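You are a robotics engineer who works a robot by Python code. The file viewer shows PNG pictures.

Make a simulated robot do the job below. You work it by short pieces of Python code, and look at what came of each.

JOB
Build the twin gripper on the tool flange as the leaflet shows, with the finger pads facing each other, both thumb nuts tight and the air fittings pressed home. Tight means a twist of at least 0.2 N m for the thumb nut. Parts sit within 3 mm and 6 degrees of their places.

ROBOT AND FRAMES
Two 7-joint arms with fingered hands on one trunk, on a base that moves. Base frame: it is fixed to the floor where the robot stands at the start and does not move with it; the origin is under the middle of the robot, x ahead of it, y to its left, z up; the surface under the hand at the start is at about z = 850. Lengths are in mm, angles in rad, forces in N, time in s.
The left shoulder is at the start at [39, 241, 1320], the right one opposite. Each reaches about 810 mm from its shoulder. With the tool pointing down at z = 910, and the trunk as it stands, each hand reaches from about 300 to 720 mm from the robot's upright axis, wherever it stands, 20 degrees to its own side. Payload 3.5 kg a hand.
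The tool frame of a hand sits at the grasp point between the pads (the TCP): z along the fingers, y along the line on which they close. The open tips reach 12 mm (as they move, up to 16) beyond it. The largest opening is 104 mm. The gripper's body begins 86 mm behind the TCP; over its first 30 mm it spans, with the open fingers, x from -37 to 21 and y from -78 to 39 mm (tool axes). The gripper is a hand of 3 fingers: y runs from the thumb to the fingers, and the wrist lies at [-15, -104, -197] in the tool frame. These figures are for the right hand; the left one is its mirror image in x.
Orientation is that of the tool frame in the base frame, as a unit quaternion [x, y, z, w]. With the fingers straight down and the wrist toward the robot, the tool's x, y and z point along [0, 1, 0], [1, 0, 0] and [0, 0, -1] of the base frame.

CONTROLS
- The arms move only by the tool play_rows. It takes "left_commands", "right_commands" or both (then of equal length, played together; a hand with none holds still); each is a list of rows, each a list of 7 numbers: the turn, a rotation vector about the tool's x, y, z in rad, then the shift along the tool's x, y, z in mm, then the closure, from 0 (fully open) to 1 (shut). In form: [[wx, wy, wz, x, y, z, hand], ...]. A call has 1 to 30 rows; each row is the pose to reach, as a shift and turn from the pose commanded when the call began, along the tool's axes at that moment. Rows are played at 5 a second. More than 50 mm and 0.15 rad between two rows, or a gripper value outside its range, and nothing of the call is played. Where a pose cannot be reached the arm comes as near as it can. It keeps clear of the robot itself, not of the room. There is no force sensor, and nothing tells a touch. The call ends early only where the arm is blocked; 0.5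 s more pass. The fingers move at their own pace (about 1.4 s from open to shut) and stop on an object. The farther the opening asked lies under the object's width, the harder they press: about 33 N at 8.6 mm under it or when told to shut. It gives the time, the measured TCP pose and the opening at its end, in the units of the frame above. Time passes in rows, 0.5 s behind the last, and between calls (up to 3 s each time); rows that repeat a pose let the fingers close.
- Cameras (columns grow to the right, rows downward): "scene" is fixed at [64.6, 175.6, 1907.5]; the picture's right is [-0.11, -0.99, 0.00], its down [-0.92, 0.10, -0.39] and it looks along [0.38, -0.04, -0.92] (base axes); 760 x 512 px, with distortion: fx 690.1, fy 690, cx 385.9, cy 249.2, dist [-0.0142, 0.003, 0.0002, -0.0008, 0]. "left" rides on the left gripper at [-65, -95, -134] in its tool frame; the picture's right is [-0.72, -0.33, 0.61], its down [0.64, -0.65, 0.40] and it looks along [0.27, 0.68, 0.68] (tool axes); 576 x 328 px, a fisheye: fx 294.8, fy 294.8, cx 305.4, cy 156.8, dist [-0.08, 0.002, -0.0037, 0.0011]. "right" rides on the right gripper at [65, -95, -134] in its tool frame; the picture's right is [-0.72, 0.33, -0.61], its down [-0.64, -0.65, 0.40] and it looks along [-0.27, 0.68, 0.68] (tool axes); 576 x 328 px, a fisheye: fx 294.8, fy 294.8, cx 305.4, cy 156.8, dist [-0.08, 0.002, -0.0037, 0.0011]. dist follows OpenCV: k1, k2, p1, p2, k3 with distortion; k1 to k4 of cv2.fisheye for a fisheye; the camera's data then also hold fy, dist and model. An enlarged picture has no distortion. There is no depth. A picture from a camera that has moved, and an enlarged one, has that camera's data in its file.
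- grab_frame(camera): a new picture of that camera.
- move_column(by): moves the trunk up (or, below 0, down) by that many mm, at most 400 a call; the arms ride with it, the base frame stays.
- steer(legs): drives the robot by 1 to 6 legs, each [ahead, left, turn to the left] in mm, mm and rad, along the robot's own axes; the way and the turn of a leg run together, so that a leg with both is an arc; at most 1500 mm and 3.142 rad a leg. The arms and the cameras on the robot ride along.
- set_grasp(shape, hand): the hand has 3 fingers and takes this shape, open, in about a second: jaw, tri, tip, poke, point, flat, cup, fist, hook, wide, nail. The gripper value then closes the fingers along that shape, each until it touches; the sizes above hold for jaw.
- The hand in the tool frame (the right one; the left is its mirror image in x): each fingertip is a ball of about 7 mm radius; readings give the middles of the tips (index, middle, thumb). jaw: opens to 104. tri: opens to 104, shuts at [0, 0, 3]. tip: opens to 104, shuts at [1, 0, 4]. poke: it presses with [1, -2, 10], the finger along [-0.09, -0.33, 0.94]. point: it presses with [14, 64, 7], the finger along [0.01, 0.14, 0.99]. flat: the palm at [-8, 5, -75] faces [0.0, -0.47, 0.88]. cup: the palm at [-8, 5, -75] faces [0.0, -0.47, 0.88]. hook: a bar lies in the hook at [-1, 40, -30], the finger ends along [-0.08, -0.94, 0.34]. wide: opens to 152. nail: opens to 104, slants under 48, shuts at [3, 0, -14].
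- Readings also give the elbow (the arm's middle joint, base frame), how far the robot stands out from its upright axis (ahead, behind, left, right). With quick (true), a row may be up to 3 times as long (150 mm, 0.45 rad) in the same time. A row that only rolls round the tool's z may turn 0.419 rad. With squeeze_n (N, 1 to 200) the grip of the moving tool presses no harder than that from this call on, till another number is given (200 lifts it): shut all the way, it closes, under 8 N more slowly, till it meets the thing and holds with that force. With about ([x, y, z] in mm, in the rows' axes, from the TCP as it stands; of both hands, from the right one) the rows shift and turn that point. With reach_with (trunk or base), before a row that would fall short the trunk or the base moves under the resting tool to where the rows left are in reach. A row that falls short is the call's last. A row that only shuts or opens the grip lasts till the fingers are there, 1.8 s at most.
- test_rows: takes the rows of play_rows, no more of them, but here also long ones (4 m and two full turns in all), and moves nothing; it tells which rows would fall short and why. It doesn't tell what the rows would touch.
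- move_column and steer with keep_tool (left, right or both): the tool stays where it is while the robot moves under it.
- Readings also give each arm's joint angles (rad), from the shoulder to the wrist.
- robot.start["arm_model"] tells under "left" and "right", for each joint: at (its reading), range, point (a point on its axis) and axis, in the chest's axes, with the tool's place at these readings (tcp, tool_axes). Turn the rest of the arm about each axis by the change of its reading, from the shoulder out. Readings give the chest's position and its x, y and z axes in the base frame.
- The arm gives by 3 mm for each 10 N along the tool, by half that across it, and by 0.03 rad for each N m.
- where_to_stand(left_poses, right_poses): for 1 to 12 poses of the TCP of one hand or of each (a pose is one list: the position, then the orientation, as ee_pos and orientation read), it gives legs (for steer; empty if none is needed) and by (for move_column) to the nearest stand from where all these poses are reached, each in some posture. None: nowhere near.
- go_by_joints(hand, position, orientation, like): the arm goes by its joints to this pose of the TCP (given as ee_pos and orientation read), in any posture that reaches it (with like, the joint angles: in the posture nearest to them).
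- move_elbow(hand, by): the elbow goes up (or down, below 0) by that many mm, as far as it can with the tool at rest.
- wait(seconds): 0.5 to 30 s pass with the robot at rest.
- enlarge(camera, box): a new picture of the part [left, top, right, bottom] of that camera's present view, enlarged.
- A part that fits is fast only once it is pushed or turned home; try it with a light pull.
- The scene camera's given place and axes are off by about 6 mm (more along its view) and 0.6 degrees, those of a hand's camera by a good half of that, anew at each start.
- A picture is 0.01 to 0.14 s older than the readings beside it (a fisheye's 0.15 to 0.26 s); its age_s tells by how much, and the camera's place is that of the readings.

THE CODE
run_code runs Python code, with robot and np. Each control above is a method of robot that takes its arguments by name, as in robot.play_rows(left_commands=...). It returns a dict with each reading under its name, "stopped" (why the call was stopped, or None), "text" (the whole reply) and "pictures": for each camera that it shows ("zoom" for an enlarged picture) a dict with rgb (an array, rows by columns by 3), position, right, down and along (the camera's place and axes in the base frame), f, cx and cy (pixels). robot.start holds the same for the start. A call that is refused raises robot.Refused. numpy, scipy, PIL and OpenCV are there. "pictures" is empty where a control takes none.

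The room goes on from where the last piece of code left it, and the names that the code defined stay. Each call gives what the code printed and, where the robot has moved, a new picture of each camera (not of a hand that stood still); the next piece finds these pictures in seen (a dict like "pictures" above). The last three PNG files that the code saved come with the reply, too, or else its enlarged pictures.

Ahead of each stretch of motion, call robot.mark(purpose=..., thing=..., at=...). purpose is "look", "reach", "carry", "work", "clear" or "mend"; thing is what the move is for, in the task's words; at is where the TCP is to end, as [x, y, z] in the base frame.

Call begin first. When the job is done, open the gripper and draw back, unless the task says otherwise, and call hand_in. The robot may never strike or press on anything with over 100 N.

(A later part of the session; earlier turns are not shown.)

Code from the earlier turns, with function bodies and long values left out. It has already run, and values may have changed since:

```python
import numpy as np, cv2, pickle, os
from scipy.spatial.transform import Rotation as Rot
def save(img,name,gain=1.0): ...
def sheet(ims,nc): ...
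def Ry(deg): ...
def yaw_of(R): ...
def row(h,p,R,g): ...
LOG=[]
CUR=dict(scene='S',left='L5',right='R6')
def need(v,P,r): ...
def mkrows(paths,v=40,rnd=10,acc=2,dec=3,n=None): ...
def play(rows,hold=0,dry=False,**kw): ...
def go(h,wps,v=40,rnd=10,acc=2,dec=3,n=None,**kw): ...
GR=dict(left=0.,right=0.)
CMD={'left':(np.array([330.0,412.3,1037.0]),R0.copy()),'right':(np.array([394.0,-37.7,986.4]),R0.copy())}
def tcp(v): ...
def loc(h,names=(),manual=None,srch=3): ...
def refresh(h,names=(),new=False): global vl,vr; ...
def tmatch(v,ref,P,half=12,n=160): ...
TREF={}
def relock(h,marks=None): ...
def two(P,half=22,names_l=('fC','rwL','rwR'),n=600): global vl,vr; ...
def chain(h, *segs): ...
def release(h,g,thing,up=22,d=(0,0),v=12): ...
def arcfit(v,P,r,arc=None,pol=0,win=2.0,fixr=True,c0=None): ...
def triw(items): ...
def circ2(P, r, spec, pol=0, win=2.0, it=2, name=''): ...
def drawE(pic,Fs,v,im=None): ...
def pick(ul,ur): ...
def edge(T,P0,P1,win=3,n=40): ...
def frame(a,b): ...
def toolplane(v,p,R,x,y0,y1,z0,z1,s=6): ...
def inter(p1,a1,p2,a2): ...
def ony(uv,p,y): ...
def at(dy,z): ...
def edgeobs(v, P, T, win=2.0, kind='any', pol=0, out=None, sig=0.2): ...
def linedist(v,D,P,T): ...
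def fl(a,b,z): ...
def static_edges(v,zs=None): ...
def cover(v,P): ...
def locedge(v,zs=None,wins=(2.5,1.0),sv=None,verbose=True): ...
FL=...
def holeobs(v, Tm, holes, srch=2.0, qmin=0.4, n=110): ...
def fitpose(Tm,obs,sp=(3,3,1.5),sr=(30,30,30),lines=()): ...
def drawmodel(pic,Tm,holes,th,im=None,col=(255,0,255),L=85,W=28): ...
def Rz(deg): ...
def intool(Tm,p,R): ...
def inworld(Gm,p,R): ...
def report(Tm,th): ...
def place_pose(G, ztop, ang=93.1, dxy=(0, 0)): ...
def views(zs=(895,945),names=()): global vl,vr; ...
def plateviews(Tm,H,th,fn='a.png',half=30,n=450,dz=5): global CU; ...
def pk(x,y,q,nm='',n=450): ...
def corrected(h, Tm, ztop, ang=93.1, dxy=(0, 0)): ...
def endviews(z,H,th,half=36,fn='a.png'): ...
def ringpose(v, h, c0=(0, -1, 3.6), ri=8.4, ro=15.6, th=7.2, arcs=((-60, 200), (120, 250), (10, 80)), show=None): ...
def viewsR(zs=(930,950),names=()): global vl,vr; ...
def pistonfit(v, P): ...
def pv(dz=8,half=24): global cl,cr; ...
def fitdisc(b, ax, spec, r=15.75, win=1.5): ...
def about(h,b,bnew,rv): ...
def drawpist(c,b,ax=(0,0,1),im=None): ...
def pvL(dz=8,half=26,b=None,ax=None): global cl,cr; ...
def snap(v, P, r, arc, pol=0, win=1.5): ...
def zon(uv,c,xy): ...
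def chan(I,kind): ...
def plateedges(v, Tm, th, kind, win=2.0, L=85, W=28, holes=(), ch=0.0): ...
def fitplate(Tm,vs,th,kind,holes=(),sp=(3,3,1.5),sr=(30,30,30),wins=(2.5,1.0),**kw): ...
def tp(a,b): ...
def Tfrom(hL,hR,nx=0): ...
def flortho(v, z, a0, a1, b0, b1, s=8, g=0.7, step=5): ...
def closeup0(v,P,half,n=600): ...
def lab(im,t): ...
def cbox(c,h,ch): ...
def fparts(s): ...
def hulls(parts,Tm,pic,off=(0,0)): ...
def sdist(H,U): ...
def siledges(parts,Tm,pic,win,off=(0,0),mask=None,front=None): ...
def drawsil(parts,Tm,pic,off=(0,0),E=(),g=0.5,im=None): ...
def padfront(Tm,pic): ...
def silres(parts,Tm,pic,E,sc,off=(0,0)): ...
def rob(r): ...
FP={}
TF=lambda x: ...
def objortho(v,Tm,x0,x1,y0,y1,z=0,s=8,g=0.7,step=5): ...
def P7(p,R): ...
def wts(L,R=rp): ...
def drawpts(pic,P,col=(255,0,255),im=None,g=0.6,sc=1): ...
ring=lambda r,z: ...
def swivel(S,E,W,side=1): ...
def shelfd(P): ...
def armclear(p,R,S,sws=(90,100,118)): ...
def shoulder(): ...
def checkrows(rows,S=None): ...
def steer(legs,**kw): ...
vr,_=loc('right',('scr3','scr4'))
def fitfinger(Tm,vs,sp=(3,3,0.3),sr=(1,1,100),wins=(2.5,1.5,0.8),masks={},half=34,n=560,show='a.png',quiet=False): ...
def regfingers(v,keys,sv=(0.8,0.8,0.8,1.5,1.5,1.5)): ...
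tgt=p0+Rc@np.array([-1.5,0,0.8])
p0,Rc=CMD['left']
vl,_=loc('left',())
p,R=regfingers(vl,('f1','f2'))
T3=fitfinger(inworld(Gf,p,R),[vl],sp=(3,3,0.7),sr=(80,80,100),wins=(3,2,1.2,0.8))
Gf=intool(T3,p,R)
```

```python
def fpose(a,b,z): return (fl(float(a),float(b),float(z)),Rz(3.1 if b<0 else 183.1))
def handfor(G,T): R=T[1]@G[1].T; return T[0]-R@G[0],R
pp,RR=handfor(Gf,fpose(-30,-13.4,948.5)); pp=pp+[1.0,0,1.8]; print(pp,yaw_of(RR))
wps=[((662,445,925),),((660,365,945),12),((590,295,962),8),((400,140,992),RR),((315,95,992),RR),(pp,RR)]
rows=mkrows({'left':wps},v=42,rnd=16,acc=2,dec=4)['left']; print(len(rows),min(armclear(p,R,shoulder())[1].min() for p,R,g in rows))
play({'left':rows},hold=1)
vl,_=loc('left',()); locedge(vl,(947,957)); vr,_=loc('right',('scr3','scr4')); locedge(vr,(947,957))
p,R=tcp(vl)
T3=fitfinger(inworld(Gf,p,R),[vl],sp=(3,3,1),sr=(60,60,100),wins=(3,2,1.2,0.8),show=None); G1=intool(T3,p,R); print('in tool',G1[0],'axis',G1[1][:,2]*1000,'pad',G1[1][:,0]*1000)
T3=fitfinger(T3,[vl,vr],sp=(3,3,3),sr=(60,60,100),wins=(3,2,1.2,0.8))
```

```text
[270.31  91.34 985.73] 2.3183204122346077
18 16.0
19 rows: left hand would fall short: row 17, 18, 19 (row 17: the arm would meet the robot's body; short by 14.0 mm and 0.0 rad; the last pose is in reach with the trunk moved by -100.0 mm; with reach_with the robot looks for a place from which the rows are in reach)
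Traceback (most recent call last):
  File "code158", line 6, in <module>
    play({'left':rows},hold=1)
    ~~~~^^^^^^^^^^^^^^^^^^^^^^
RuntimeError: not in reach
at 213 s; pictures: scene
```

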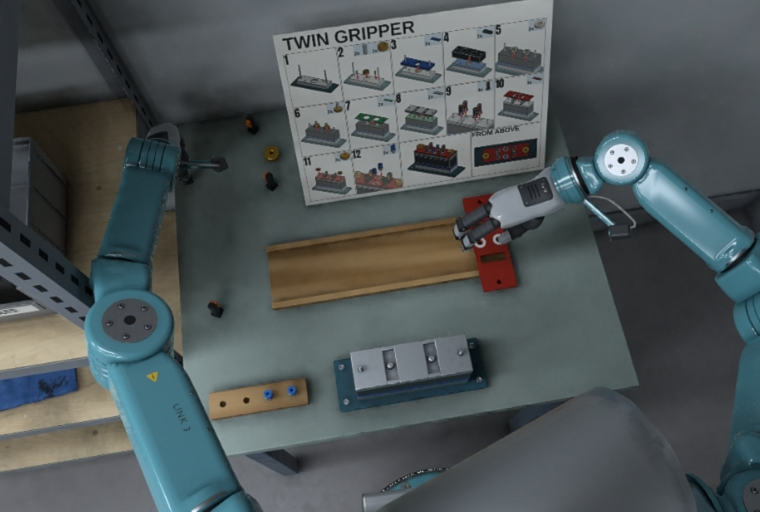

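```python
for z in (985.7,968.):
    xs=np.arange(310,255,-3.)
    r=robot.test_rows(left_commands=[row('left',np.array([400,140,992.]),RR,0.94)]+[row('left',np.array([x,91.3,z]),RR,0.94) for x in xs]); print(z,r['text'][:260]); print(xs)
```

```text
985.7 left hand would fall short: row 10, 11, 12, 13, 14, 15, 16, 17, 18, 19, 20 (row 10: the arm would meet the robot's body; short by 3.0 mm and 0.0 rad; the last pose is in reach with the trunk moved by -100.0 mm; with reach_with the robot looks for a place from 
[310. 307. 304. 301. 298. 295. 292. 289. 286. 283. 280. 277. 274. 271. 268. 265. 262. 259. 256.]
968.0 left hand would fall short: row 9, 10, 11, 12, 13, 14, 15, 16, 17, 18, 19, 20 (row 9: the arm would meet the robot's body; short by 5.0 mm and 0.0 rad; the last pose is in reach with the trunk moved by 200.0 mm; with reach_with the robot looks for a place from
[310. 307. 304. 301. 298. 295. 292. 289. 286. 283. 280. 277. 274. 271. 268. 265. 262. 259. 256.]
at 213 s; pictures: scene
```

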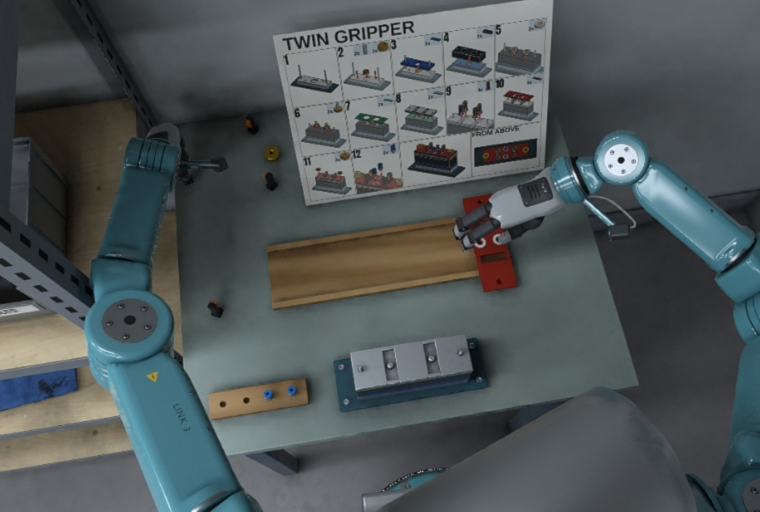

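```python
steer([[-42.,0.,0.]])
wps=[((622,445,925),),((620,365,945),12),((555,295,962),8),((390,140,992),RR),((315,95,992),RR),(pp,RR)]
rows=mkrows({'left':wps},v=42,rnd=16,acc=2,dec=4)['left']; print(len(rows),min(armclear(p,R,shoulder())[1].min() for p,R,g in rows))
play({'left':rows},hold=1)
vl,_=loc('left',()); locedge(vl,(947,957)); vr,_=loc('right',('scr3','scr4')); locedge(vr,(947,957))
p,R=tcp(vl)
T3=fitfinger(inworld(Gf,p,R),[vl],sp=(3,3,1),sr=(60,60,100),wins=(3,2,1.2,0.8),show=None); G1=intool(T3,p,R); print('in tool',G1[0],'axis',G1[1][:,2]*1000,'pad',G1[1][:,0]*1000)
T3=fitfinger(T3,[vl,vr],sp=(3,3,3),sr=(60,60,100),wins=(3,2,1.2,0.8))
```

```text
STOPPED: stopped in leg 1: the robot was blocked; the commanded pose is now the measured one
turn 0.0 chest [-44.0, 65.2, 1209.4] stopped in leg 1: the robot was blocked; the commanded pose is now the measured one
t=215.5 left pos [618.4 461.8 899.4] err [ 2.57  0.92 -0.8 ] rot err mrad [-0.38  2.8  -0.75] yaw 15.5 gap 8.9 
   tips [[-8.0, 11.6, 3.9], [8.5, 12.4, 4.2], [-0.2, -10.8, 3.7]] elbow [244.7, 440.4, 1170.7] q [1.602, 0.555, -1.913, 0.66, 1.506, -0.682, 0.541] chest [-44.0, 65.2, 1209.4]
t=215.5 right pos [395.9  -6.  995.4] err [ 2.9  -0.21  0.39] rot err mrad [ 1.19 -3.2  -0.52] yaw 97.0 gap 50.8 
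   tips [[8.7, 32.3, 3.6], [-9.0, 33.3, 3.8], [0.3, -33.8, 3.6]] elbow [208.7, -336.5, 1100.1] q [1.21, 0.653, -1.054, 1.522, 2.044, -1.161, -1.073] chest [-44.0, 65.2, 1209.4]
17 19.0
t=219.6 left pos [271.5  92.7 984. ] err [ 1.19  1.36 -1.73] rot err mrad [-1.24  6.25  0.17] yaw 2.3 gap 8.9 
   tips [[-8.0, 11.6, 3.9], [8.5, 12.4, 4.2], [-0.6, -10.6, 3.4]] elbow [270.2, 335.6, 1281.2] q [1.974, 0.185, -1.899, 2.361, 1.019, -1.627, 2.262] chest [-42.9, 63.7, 1208.9]
L125 e [ 0.11  1.32 -0.48 -4.42 -0.47  0.01] tcp [271.22  93.46 983.51] tcp-cmd [ 0.91  2.12 -2.21] rot [-6.36  6.65 -0.33]
     long1:4:0.08 short1:2:-0.14 long-1:9:-0.04 short-1:10:-0.16 stud1:10:0.08 stud1:10:-0.12 stud-1:10:0.10 stud-1:10:0.64
R126 e [-0.72  0.29 -0.14  0.93 -2.77  0.87] tcp [395.6   -4.52 994.86] tcp-cmd [ 2.61  1.27 -0.15] rot [ 1.73 -5.87  1.59]
     long1:14:0.01 long-1:8:-0.13 short-1:10:-0.02 stud1:7:-0.18 stud1:9:0.02 stud-1:10:0.31 stud-1:10:0.01
finger foot [272.31  93.96 947.59] pad dir 2.4 lean mrad [  8. -22.] +- [ 0.5   0.34  0.64  6.24  8.17 15.51] n [105]
in tool [ 0.16 -0.81 35.93] axis [ -13.97   60.68 -998.06] pad [  0.19 998.16  60.69]
finger foot [272.58  94.14 947.59] pad dir 0.8 lean mrad [  6. -21.] +- [ 0.04  0.07  0.07  4.46  3.13 12.08] n [108, 127]
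at 220 s; pictures: scene, right, left, a.png
```

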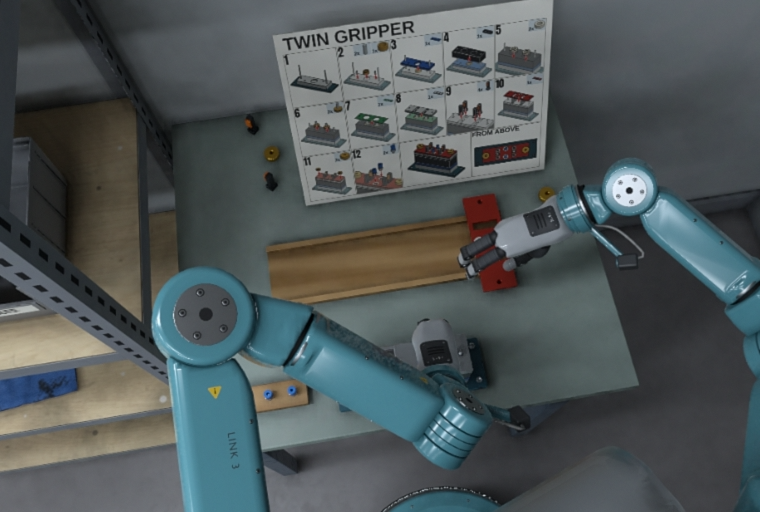

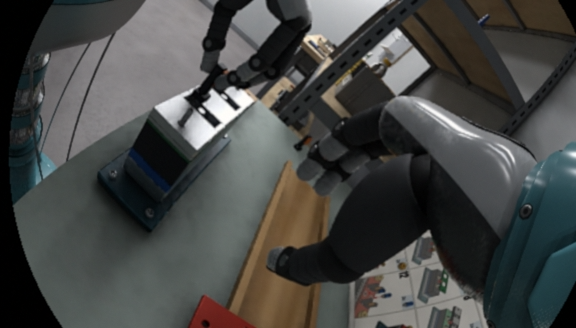

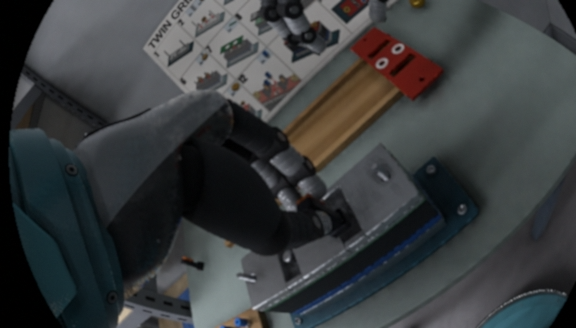

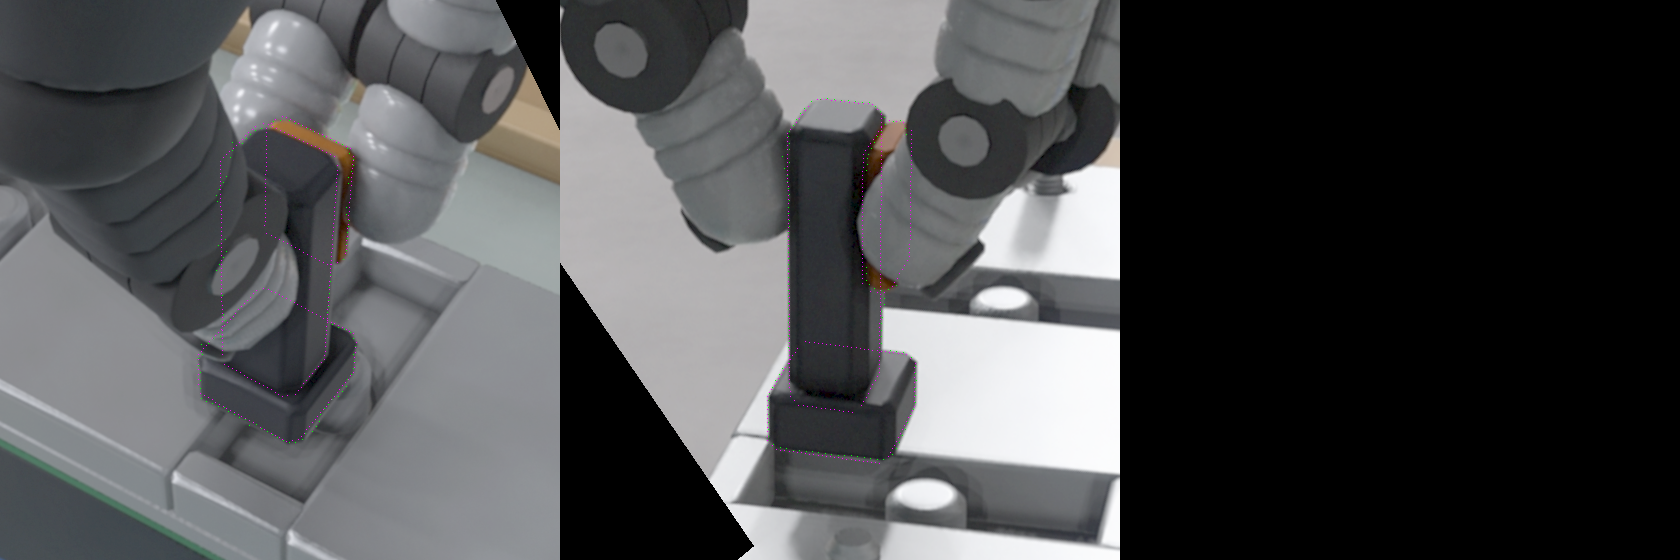

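```python
print(LOG[-2]['text']); print(LOG[0]['text'][:300]); print([ (L['time'],L['stopped']) for L in LOG if L['stopped']])
print([(L['time'],L['robot x, y, heading']) for L in LOG[-9:]])
save(sheet([flortho(vl,942.2,-48,-12,-32,32,11),flortho(vr,942.2,-48,-12,-32,32,11,1.2),flortho(vr,942.2,12,48,-32,32,11,1.2),flortho(vl,942.2,12,48,-32,32,11)],4),'a.png')
```

```text
time: 215.5
left_ee_pos: [618.4, 461.8, 899.4]
left_orientation: [0.606, 0.796, -0.001, -0.001]
left_finger_gap: 8.9
left_shape: tri
left_fingertips: [[-8.0, 11.6, 3.9], [8.5, 12.4, 4.2], [-0.2, -10.8, 3.7]]
left_joint angles: [1.602, 0.555, -1.913, 0.66, 1.506, -0.682, 0.541]
left_elbow: [244.7, 440.4, 1170.7]
right_ee_pos: [395.9, -6.0, 995.4]
right_orientation: [-0.06, 0.98, 0.191, -0.01]
right_finger_gap: 50.8
right_shape: tri
right_fingertips: [[8.7, 32.3, 3.6], [-9.0, 33.3, 3.8], [0.3, -33.8, 3.6]]
right_joint angles: [1.21, 0.653, -1.054, 1.522, 2.044, -1.161, -1.073]
right_elbow: [208.7, -336.5, 1100.1]
trunk travel left (down, up): [-304.0, 450.0]
robot x, y, heading: [-86.1, 67.1, 0.002]
stands out: [757.0, 240.0, 452.0, 480.0]
chest position: [-44.0, 65.2, 1209.4]
chest axes: [[0.9922, 0.0, -0.1243], [0.0, 1.0, 0.0], [0.1243, 0.0, 0.9922]]
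stopped in leg 1: the robot was blocked; the commanded pose is now the measured one
time: 1.4
left_ee_pos: [329.2, 412.4, 1146.7]
left_orientation: [0.707, 0.707, 0.0, -0.001]
left_finger_gap: 103.6
left_shape: jaw
left_fingertips: [[-5.9, 57.6, 2.7], [10.3, 59.8, 4.4], [0.7, -58.7, 1.3]]
left_joint angles: [0.283, 1.075, 0.141, 2.285, 1.026, -1.639, 0.553]
left_elbow: [27.9, 550.7
[(215.5, 'stopped in leg 1: the robot was blocked; the commanded pose is now the measured one')]
[(201.7, [-76.7, 47.1, -0.001]), (204.5, [-76.7, 47.1, -0.001]), (205.8, [-47.9, 64.8, 0.0]), (209.2, [-47.7, 64.8, 0.0]), (210.6, [-47.7, 64.9, 0.0]), (211.4, [-47.7, 64.9, 0.0]), (213.2, [-47.7, 64.9, 0.0]), (215.5, [-86.1, 67.1, 0.002]), (219.6, [-86.2, 67.1, 0.002])]
at 220 s; pictures: a.png
```

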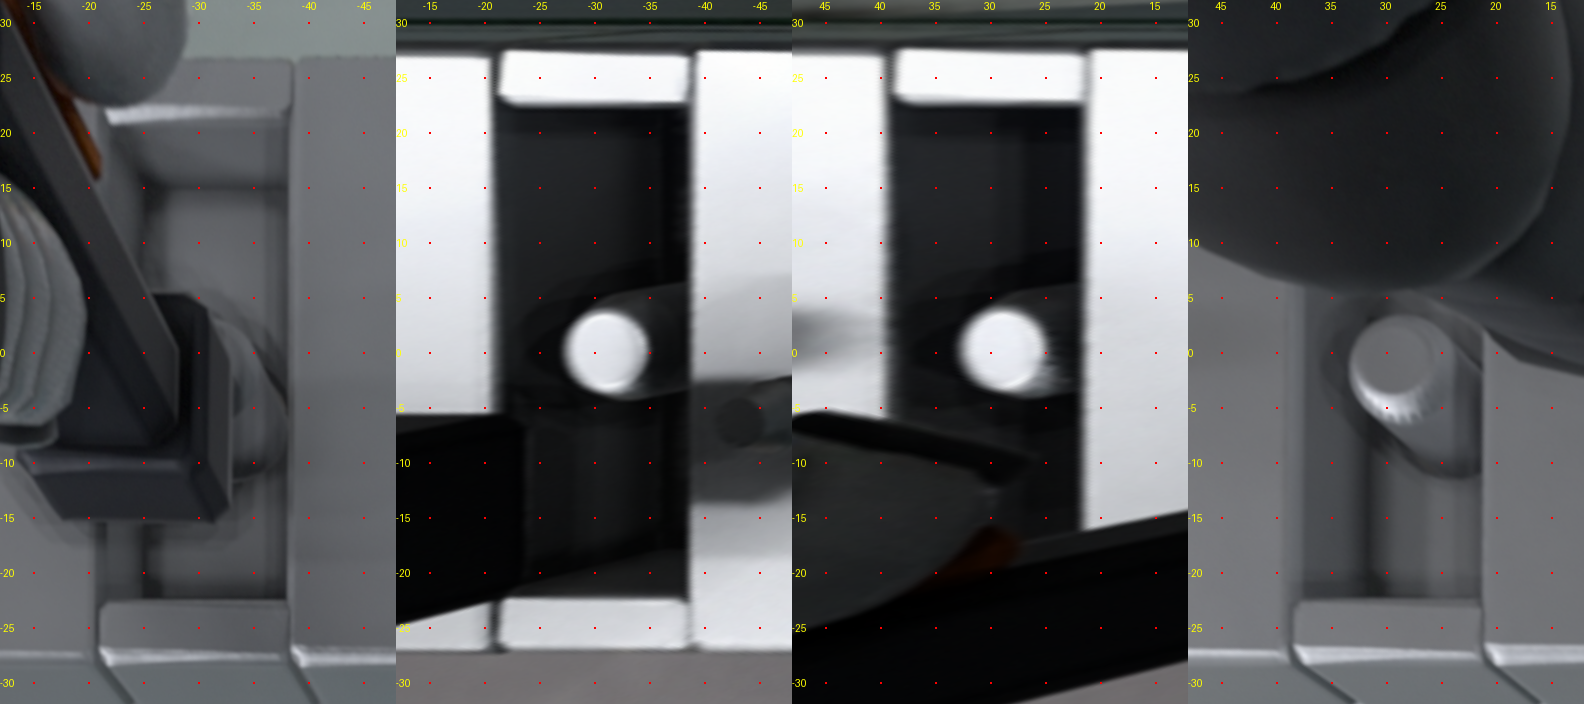

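```python
def ab(P): d=np.array(P)-fl(0.,0.,0.); return np.array([d@FL['u'],d@FL['w'],d[2]])
def movefor(h,T,Tn):
    p,R=tcp(CUR[h]); dR=Tn[1]@T[1].T; pn=Tn[0]+dR@(p-T[0]); return CMD[h][0]+(pn-p),dR@CMD[h][1]
def fmeasure(G,full=True):
    global vl,vr
    vl,_=loc('left',()); locedge(vl,(947,957),verbose=False); vr=relock('right'); p,R=tcp(vl)
    T=fitfinger(inworld(G,p,R),[vl],sp=(3,3,1),sr=(60,60,100),wins=(2.5,1.5,0.8),show=None,quiet=True)
    T=fitfinger(T,[vl,vr],sp=(3,3,3),sr=(60,60,100),wins=(2,1.2,0.8)); G=intool(T,p,R)
    print('foot a,b,z',ab(T[0]),'in tool',G[0],'axis',(G[1][:,2]*1000).round(),'tcp-cmd',p-CMD['left'][0]); return T,G
def setref(h,marks):
    v=CUR[h]
    for P in marks: need(v,P,20)
    TREF[h]=(v,[np.array(P,float) for P in marks])
print(TREF['right'])
setref('right',TREF['right'][1])
Tm=(T3[0],Rz(0.6)@T3[1]); p,R=tcp(vl); Gf=intool(Tm,p,R); print(ab(T3[0]))
pa,Ra=movefor('left',Tm,fpose(-29.6,-13.3,944.4)); g=GR['left']; p0=CMD['left'][0]
play({'left':[(p0+(pa-p0)*[0.6,0.6,0.3],Ra,g),(pa,Ra,g)]},hold=1)
T3,Gf=fmeasure(Gf)
save(sheet([flortho(vl,942.2,-48,-12,-32,32,11),flortho(vr,942.2,-48,-12,-32,32,11,1.2)],4),'b.png')
```

```text
('R20', [array([260.69,  17.36, 862.  ]), array([314.84,  20.45, 862.38]), array([249.62,   5.86, 853.  ])])
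[-27.09 -11.3  947.59]
t=220.3 left pos [268.9  90.5 982.9] err [0.69 1.07 0.36] rot err mrad [ 0.41  5.52 -5.16] yaw 4.1 gap 8.9 
   tips [[-8.0, 11.6, 3.9], [8.5, 12.4, 4.2], [-0.6, -10.6, 3.4]] elbow [269.5, 332.8, 1277.7] q [1.96, 0.173, -1.901, 2.365, 1.007, -1.646, 2.309] chest [-42.8, 63.7, 1208.9]
R128 match [0.98, 0.96, 0.96] shift [-0.45 -0.17 -0.74 -0.48  0.27  0.12] rms 0.40
finger foot [271.2   91.39 945.33] pad dir 2.8 lean mrad [ 1. -1.] +- [ 0.05  0.07  0.08  4.72  3.28 12.7 ] n [107, 127]
foot a,b,z [-29.76 -12.83 945.33] in tool [ 0.19 -0.73 35.66] axis [ -12.   60. -998.] tcp-cmd [ 1.6   2.06 -1.57]
at 220 s; pictures: scene, a.png, b.png
```

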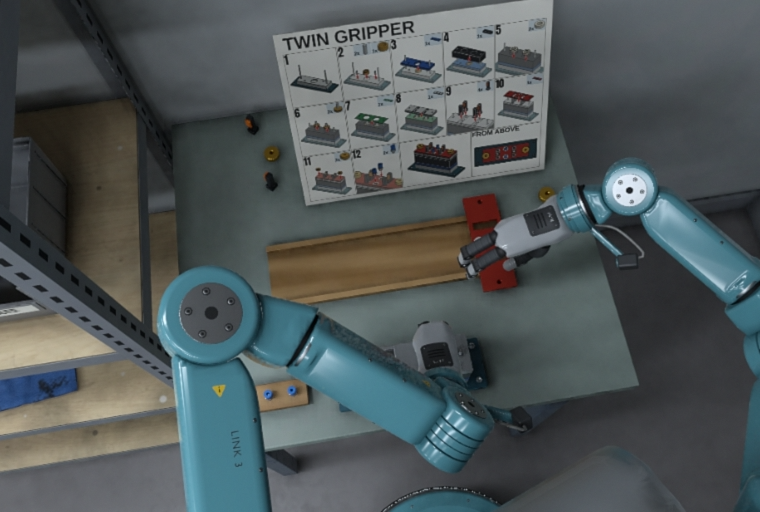

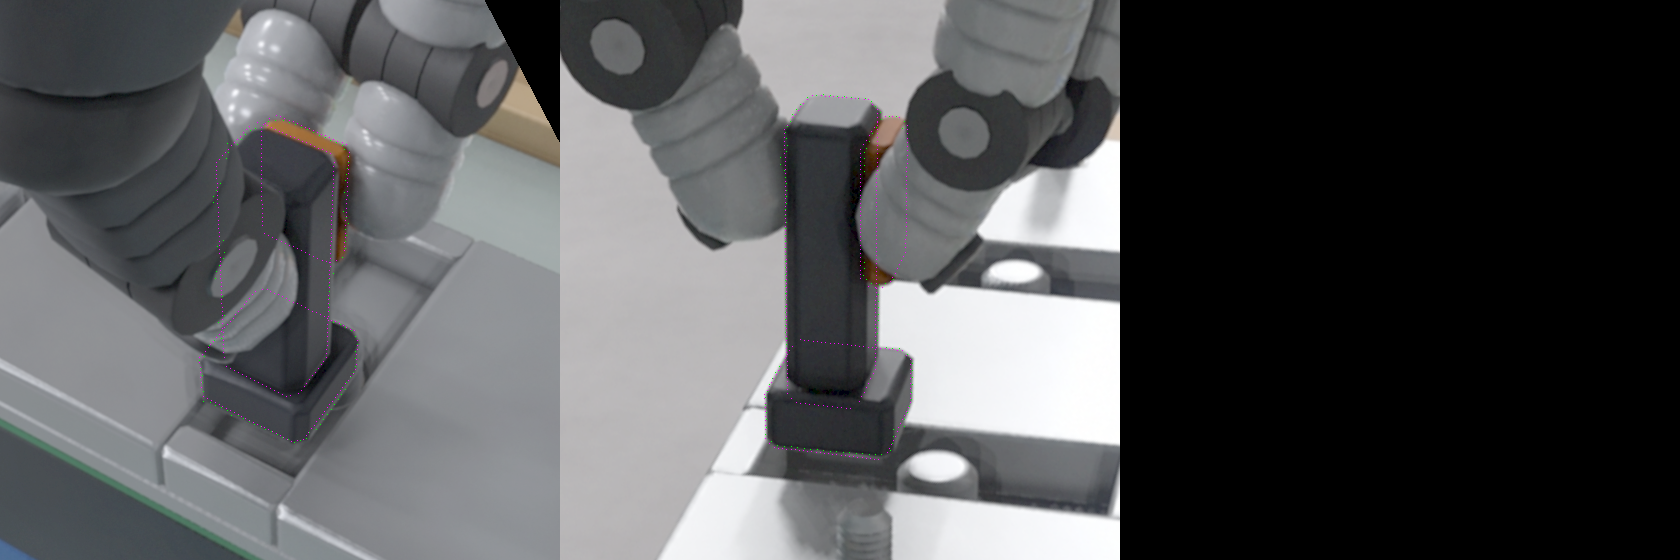

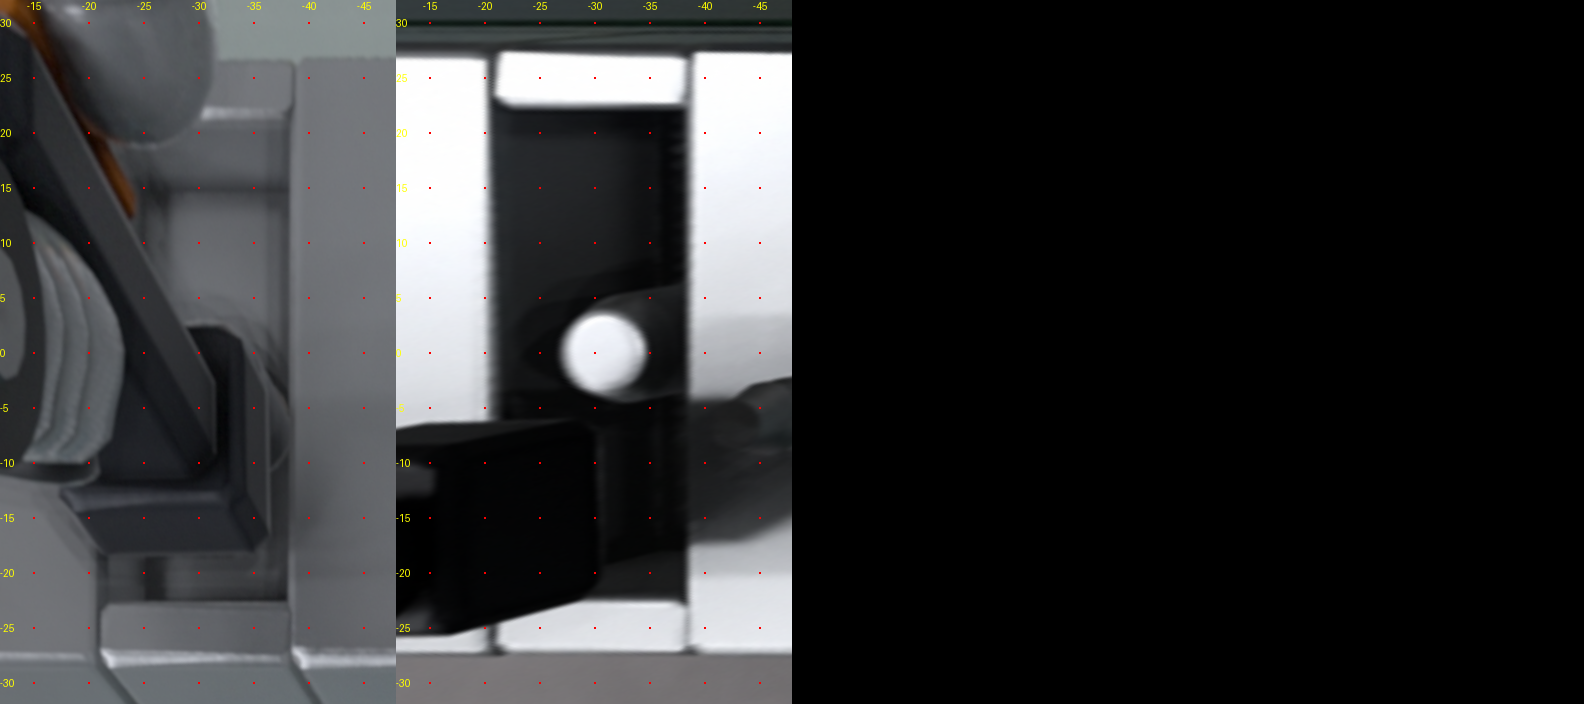

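```python
g=GR['left']; pa,Ra=movefor('left',T3,fpose(-29.7,-13.55,943.6)); Ra=CMD['left'][1]
play({'left':[(pa+[0,0,-dz],Ra,g) for dz in (0,1.5,3.5,5.5)]},hold=1)
T3,Gf=fmeasure(Gf)
```

```text
t=221.4 left pos [269.8  90.  975. ] err [ 2.35  0.51 -0.3 ] rot err mrad [-1.05  6.88 -5.21] yaw 4.1 gap 8.9 
   tips [[-8.0, 11.6, 3.9], [8.5, 12.4, 4.2], [-0.6, -10.6, 3.4]] elbow [271.6, 327.4, 1271.6] q [1.944, 0.168, -1.916, 2.361, 0.986, -1.646, 2.316] chest [-42.8, 63.7, 1208.9]
R130 match [0.98, 0.96, 0.96] shift [ 0.01  0.04 -0.07 -0.03  0.07 -0.14] rms 0.26
finger foot [270.57  91.07 938.37] pad dir 1.4 lean mrad [-1.  4.] +- [ 0.04  0.07  0.08  4.76  3.25 11.81] n [105, 125]
foot a,b,z [-30.04 -13.48 938.37] in tool [ 0.16 -0.55 35.83] axis [  -6.   57. -998.] tcp-cmd [ 1.6   1.67 -1.13]
at 221 s; pictures: scene, left, a.png
```

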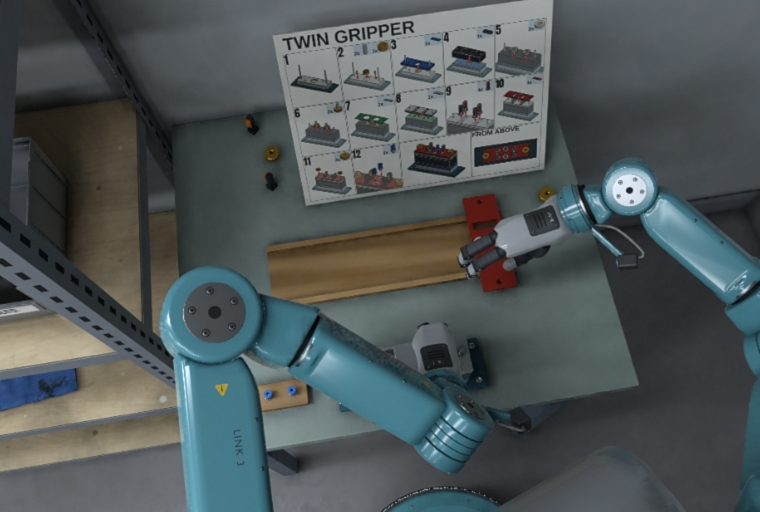

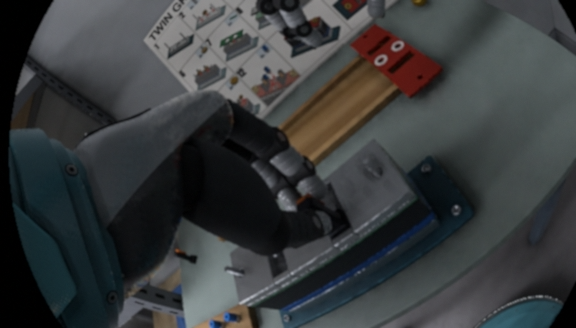

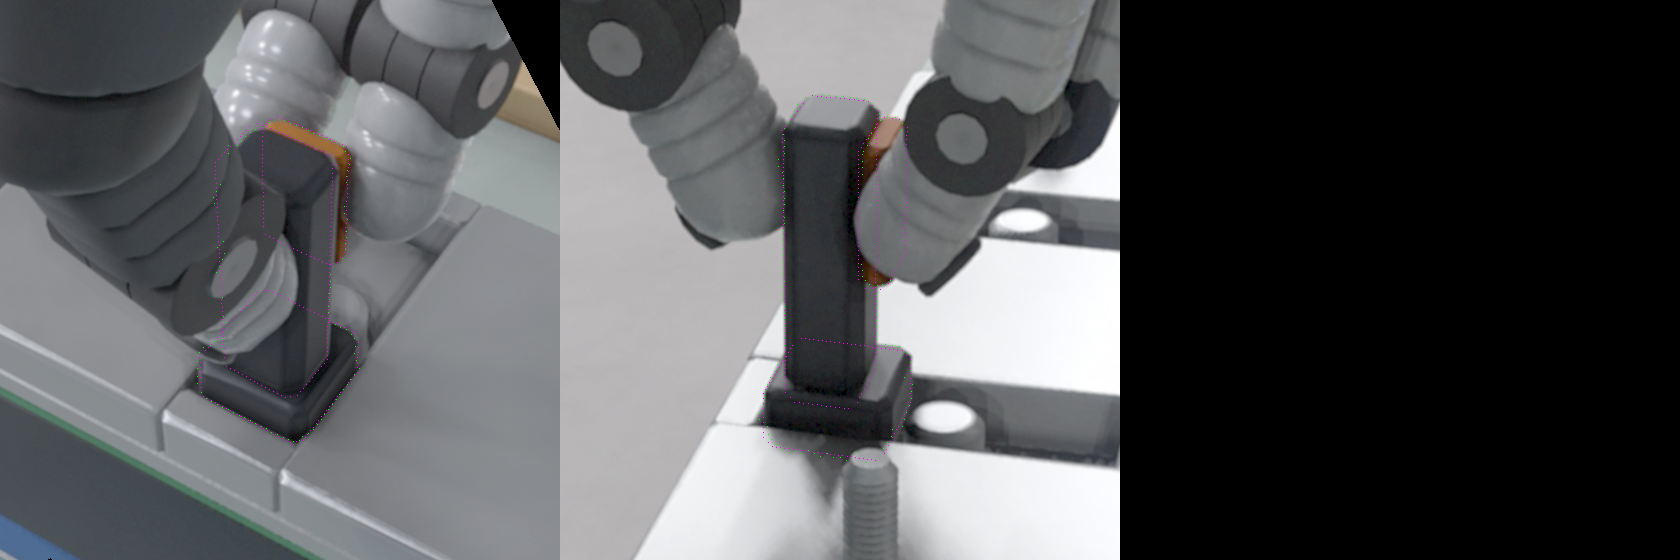

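```python
p0,Rc=CMD['left']; g=GR['left']
play({'left':[(p0+[0,0.1,-dz],Rc,g) for dz in (1.5,3.5,5.2)]})
def frelease(thing,up=27,d=(6,0),g=0.79):
    p0,Rc=CMD['left']; end=p0+[d[0],d[1],up]
    robot.mark(purpose='clear',thing=thing,at=list(map(float,end)))
    rows=chain('left',([(p0,Rc,g),(p0+[0,0,0.5],Rc,g)],None),([(p0+[0,0,up-6],),(end,)],dict(v=12,acc=2,dec=1.5,rnd=2)))
    play({'left':rows},hold=1)
frelease('first finger')
vl,_=loc('left',()); locedge(vl,(947,957)); vr=relock('right')
TP={}
TP['Rn']=fitfinger(fpose(-30,-13.5,933.2),[vl,vr],sp=(2,2,2),sr=(40,40,60),wins=(2,1.2,0.8)); print(ab(TP['Rn'][0]))
```

```text
t=222.3 left pos [269.9  91.1 969.5] err [ 2.45  1.51 -0.6 ] rot err mrad [-1.05  6.88 -5.21] yaw 4.1 gap 8.9 
   tips [[-8.0, 11.6, 3.9], [8.5, 12.4, 4.2], [-0.6, -10.6, 3.4]] elbow [271.3, 329.5, 1269.2] q [1.934, 0.166, -1.93, 2.358, 0.969, -1.644, 2.321] chest [-43.0, 63.7, 1208.9]
t=224.8 left pos [276.4  90.3 995.4] err [ 2.95  0.71 -1.7 ] rot err mrad [ 0.31  8.34 -5.16] yaw 4.1 gap 20.8 
   tips [[-8.5, 18.7, 3.5], [9.2, 18.7, 3.1], [0.3, -18.8, 3.7]] elbow [269.8, 339.5, 1280.5] q [1.981, 0.201, -1.861, 2.356, 1.042, -1.644, 2.26] chest [-42.8, 63.7, 1208.9]
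L131 e [-2.06  0.05 -0.48  1.03  3.28  0.88] tcp [273.89  90.9  996.1 ] tcp-cmd [ 0.45  1.31 -1.  ] rot [ 2.59 11.47 -3.59]
     short1:1:1.11 long-1:8:0.04 short-1:10:0.05 stud1:10:0.03 stud1:10:-0.06 stud-1:10:0.02 stud-1:7:-0.06
R132 match [0.98, 0.96, 0.96] shift [-0.01  0.08  0.03  0.07  0.08 -0.08] rms 0.28
finger foot [270.84  91.46 933.53] pad dir 2.1 lean mrad [ -0. -11.] +- [ 0.05  0.08  0.08  5.73  3.81 12.09] n [65, 151]
[-29.67 -13.19 933.53]
at 225 s; pictures: scene, left, a.png
```

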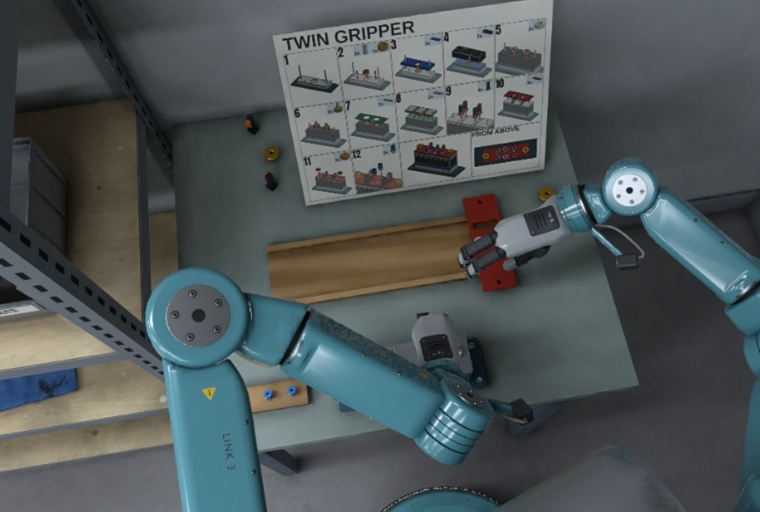

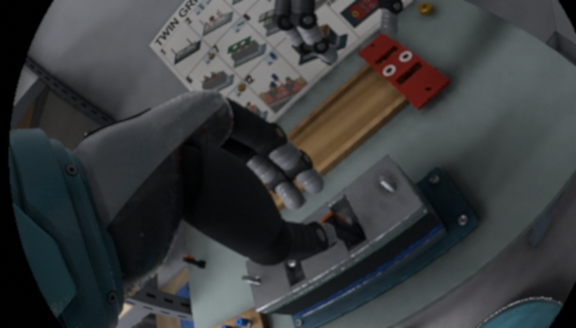

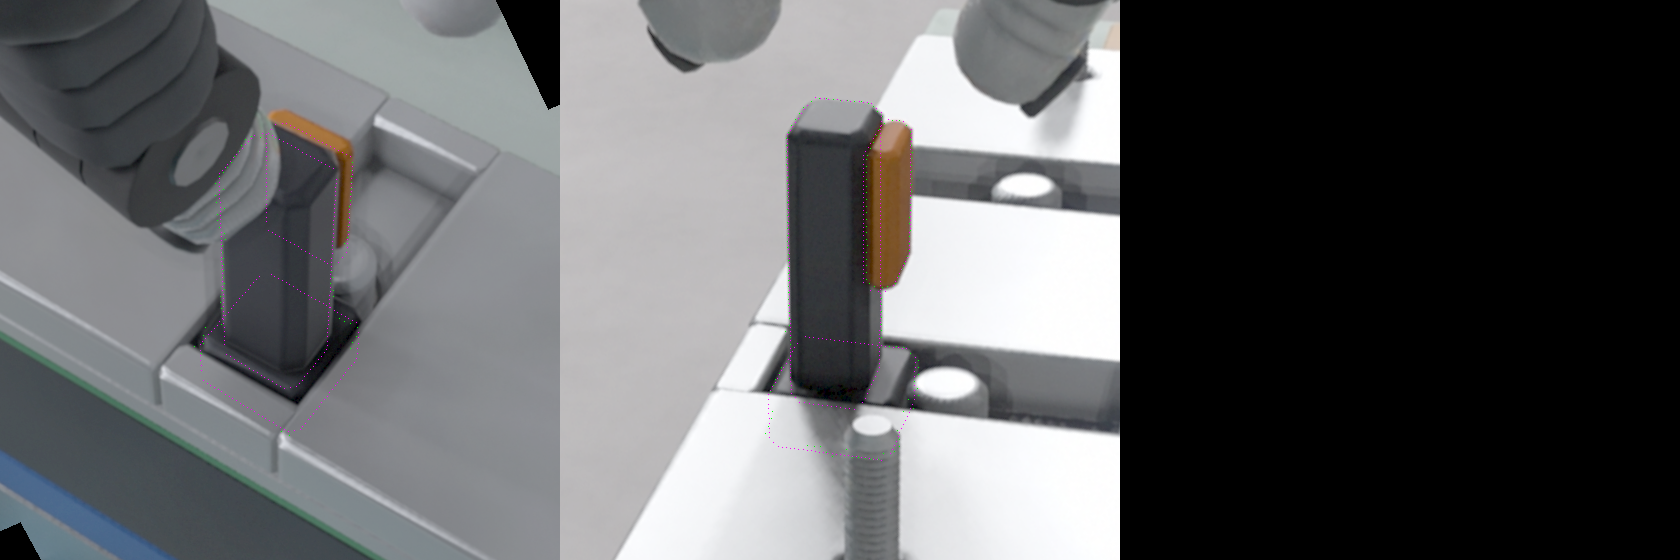

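```python
CMD['left']=(CMD['left'][0]+[2.0,1.0,-0.6],Rot.from_rotvec([0,0.005,-0.004]).as_matrix()@CMD['left'][1])
F4=FP['f4']; yw=F4[2]+90; hv=np.r_[F4[:2],907.5]-Ry(yw)@[1.0,-0.3,0]
wps=[((335,115,1000),6,0.79),((410,250,985),30,0.79),((419,380,940),58,0.79),(hv+[0,-3,8],yw,0.79),(hv,yw,0.79)]
rows=mkrows({'left':wps},v=44,rnd=16,acc=2,dec=4)['left']; print(len(rows),[armclear(p,R,shoulder())[1].min() for p,R,g in rows])
robot.mark(purpose='reach',thing='second finger',at=[418.,418.,886.])
play({'left':rows},hold=1)
vl,_=loc('left',()); p,R=tcp(vl); vr=relock('right')
T4=fitfinger(TF(FP['f4']),[vl],sp=(3,3,0.01),show=None); print('in tool',intool(T4,p,R)[0],p)
T4=fitfinger(T4,[vl,vr],sp=(3,3,2)); print('in tool',intool(T4,p,R)[0],p)
```

```text
13 [np.float64(97.0), np.float64(80.0), np.float64(65.0), np.float64(56.0), np.float64(55.0), np.float64(60.0), np.float64(66.0), np.float64(73.0), np.float64(78.0), np.float64(76.0), np.float64(70.0), np.float64(67.0), np.float64(66.0)]
t=227.8 left pos [418.6 418.8 907. ] err [-0.44  1.11 -0.5 ] rot err mrad [-1.78 -7.8  -0.33] yaw 64.3 gap 20.8 
   tips [[-8.5, 18.7, 3.5], [9.2, 18.7, 3.1], [0.3, -18.8, 3.7]] elbow [192.3, 520.8, 1221.6] q [1.836, 0.867, -2.11, 1.84, 0.983, -1.491, 2.227] chest [-43.8, 65.0, 1210.1]
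R134 match [0.87, 0.93, 0.9] shift [ 0.12 -0.09 -0.16 -0.21 -0.03 -0.2 ] rms 0.56
finger foot [418.72 419.2  850.  ] pad dir -25.2 lean mrad [-0.  0.] +- [ 0.04  0.09  0.01  0.99  0.95 11.59] n [148]
in tool [-0.01  0.58 57.77] [418.11 418.8  907.76]
finger foot [418.62 420.05 848.84] pad dir -25.3 lean mrad [-0.  0.] +- [0.03 0.13 0.11 0.98 0.91 8.26] n [149, 156]
in tool [ 0.47  1.29 58.93] [418.11 418.8  907.76]
at 228 s; pictures: scene, left, a.png
```

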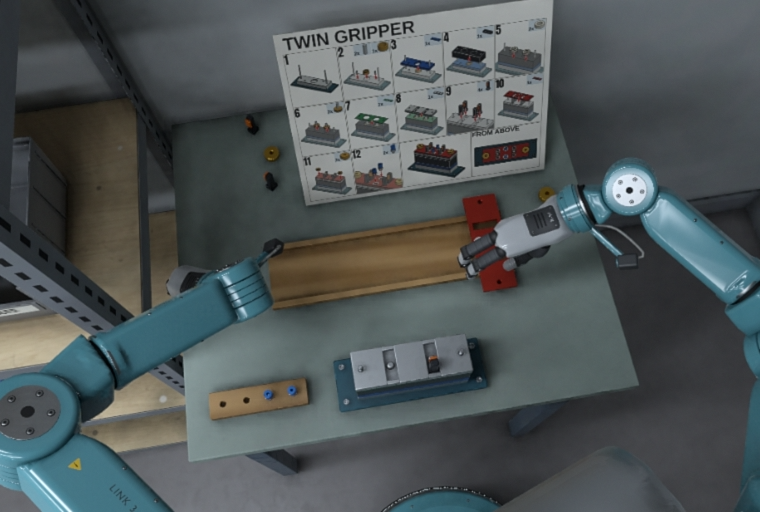

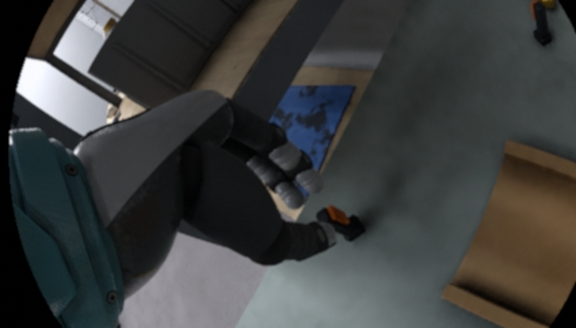

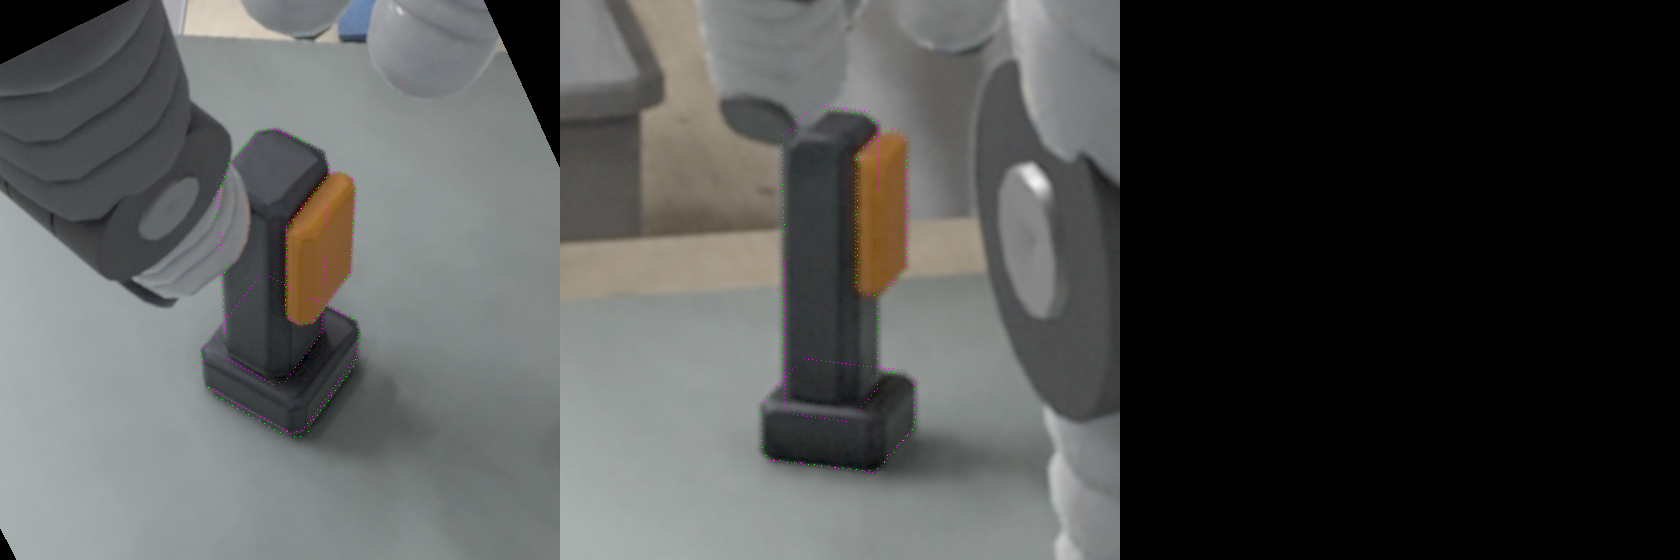

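```python
p0,Rc=CMD['left']; tgt=p0+Rc@np.array([-1.0,0.5,21.8])
go('left',[(p0+Rc@np.array([-0.9,0.5,6.0]),),(tgt,)],v=8,acc=1.5,dec=2,rnd=2,hold=1)
vl,_=loc('left',()); p,R=tcp(vl); print(p-CMD['left'][0])
T4=fitfinger(TF(FP['f4']),[vl],sp=(3,3,0.01)); print('in tool',intool(T4,p,R)[0],p)
T_=fitfinger(T4,[vl],sp=(3,3,3),show=None); print('free z: in tool',intool(T_,p,R)[0],p)
```

```text
t=229.1 left pos [420.  418.7 886.7] err [-0.16  0.99  1.  ] rot err mrad [ 0.17 -8.24 -0.33] yaw 64.3 gap 20.8 
   tips [[-8.5, 18.7, 3.5], [9.2, 18.7, 3.1], [0.3, -18.8, 3.7]] elbow [195.1, 514.1, 1213.2] q [1.785, 0.85, -2.114, 1.808, 0.951, -1.461, 2.248] chest [-43.8, 64.8, 1210.1]
[-0.64  1.56  0.81]
finger foot [418.17 417.53 850.  ] pad dir -24.2 lean mrad [0. 0.] +- [ 0.04  0.09  0.01  0.98  0.95 11.41] n [147]
in tool [ 0.67 -2.19 36.51] [419.52 419.26 886.51]
finger foot [418.31 416.41 851.53] pad dir -24.2 lean mrad [0. 0.] +- [ 0.06  0.35  0.46  0.99  0.95 11.05] n [146]
free z: in tool [ 0.06 -3.13 34.98] [419.52 419.26 886.51]
at 229 s; pictures: scene, left, a.png
```

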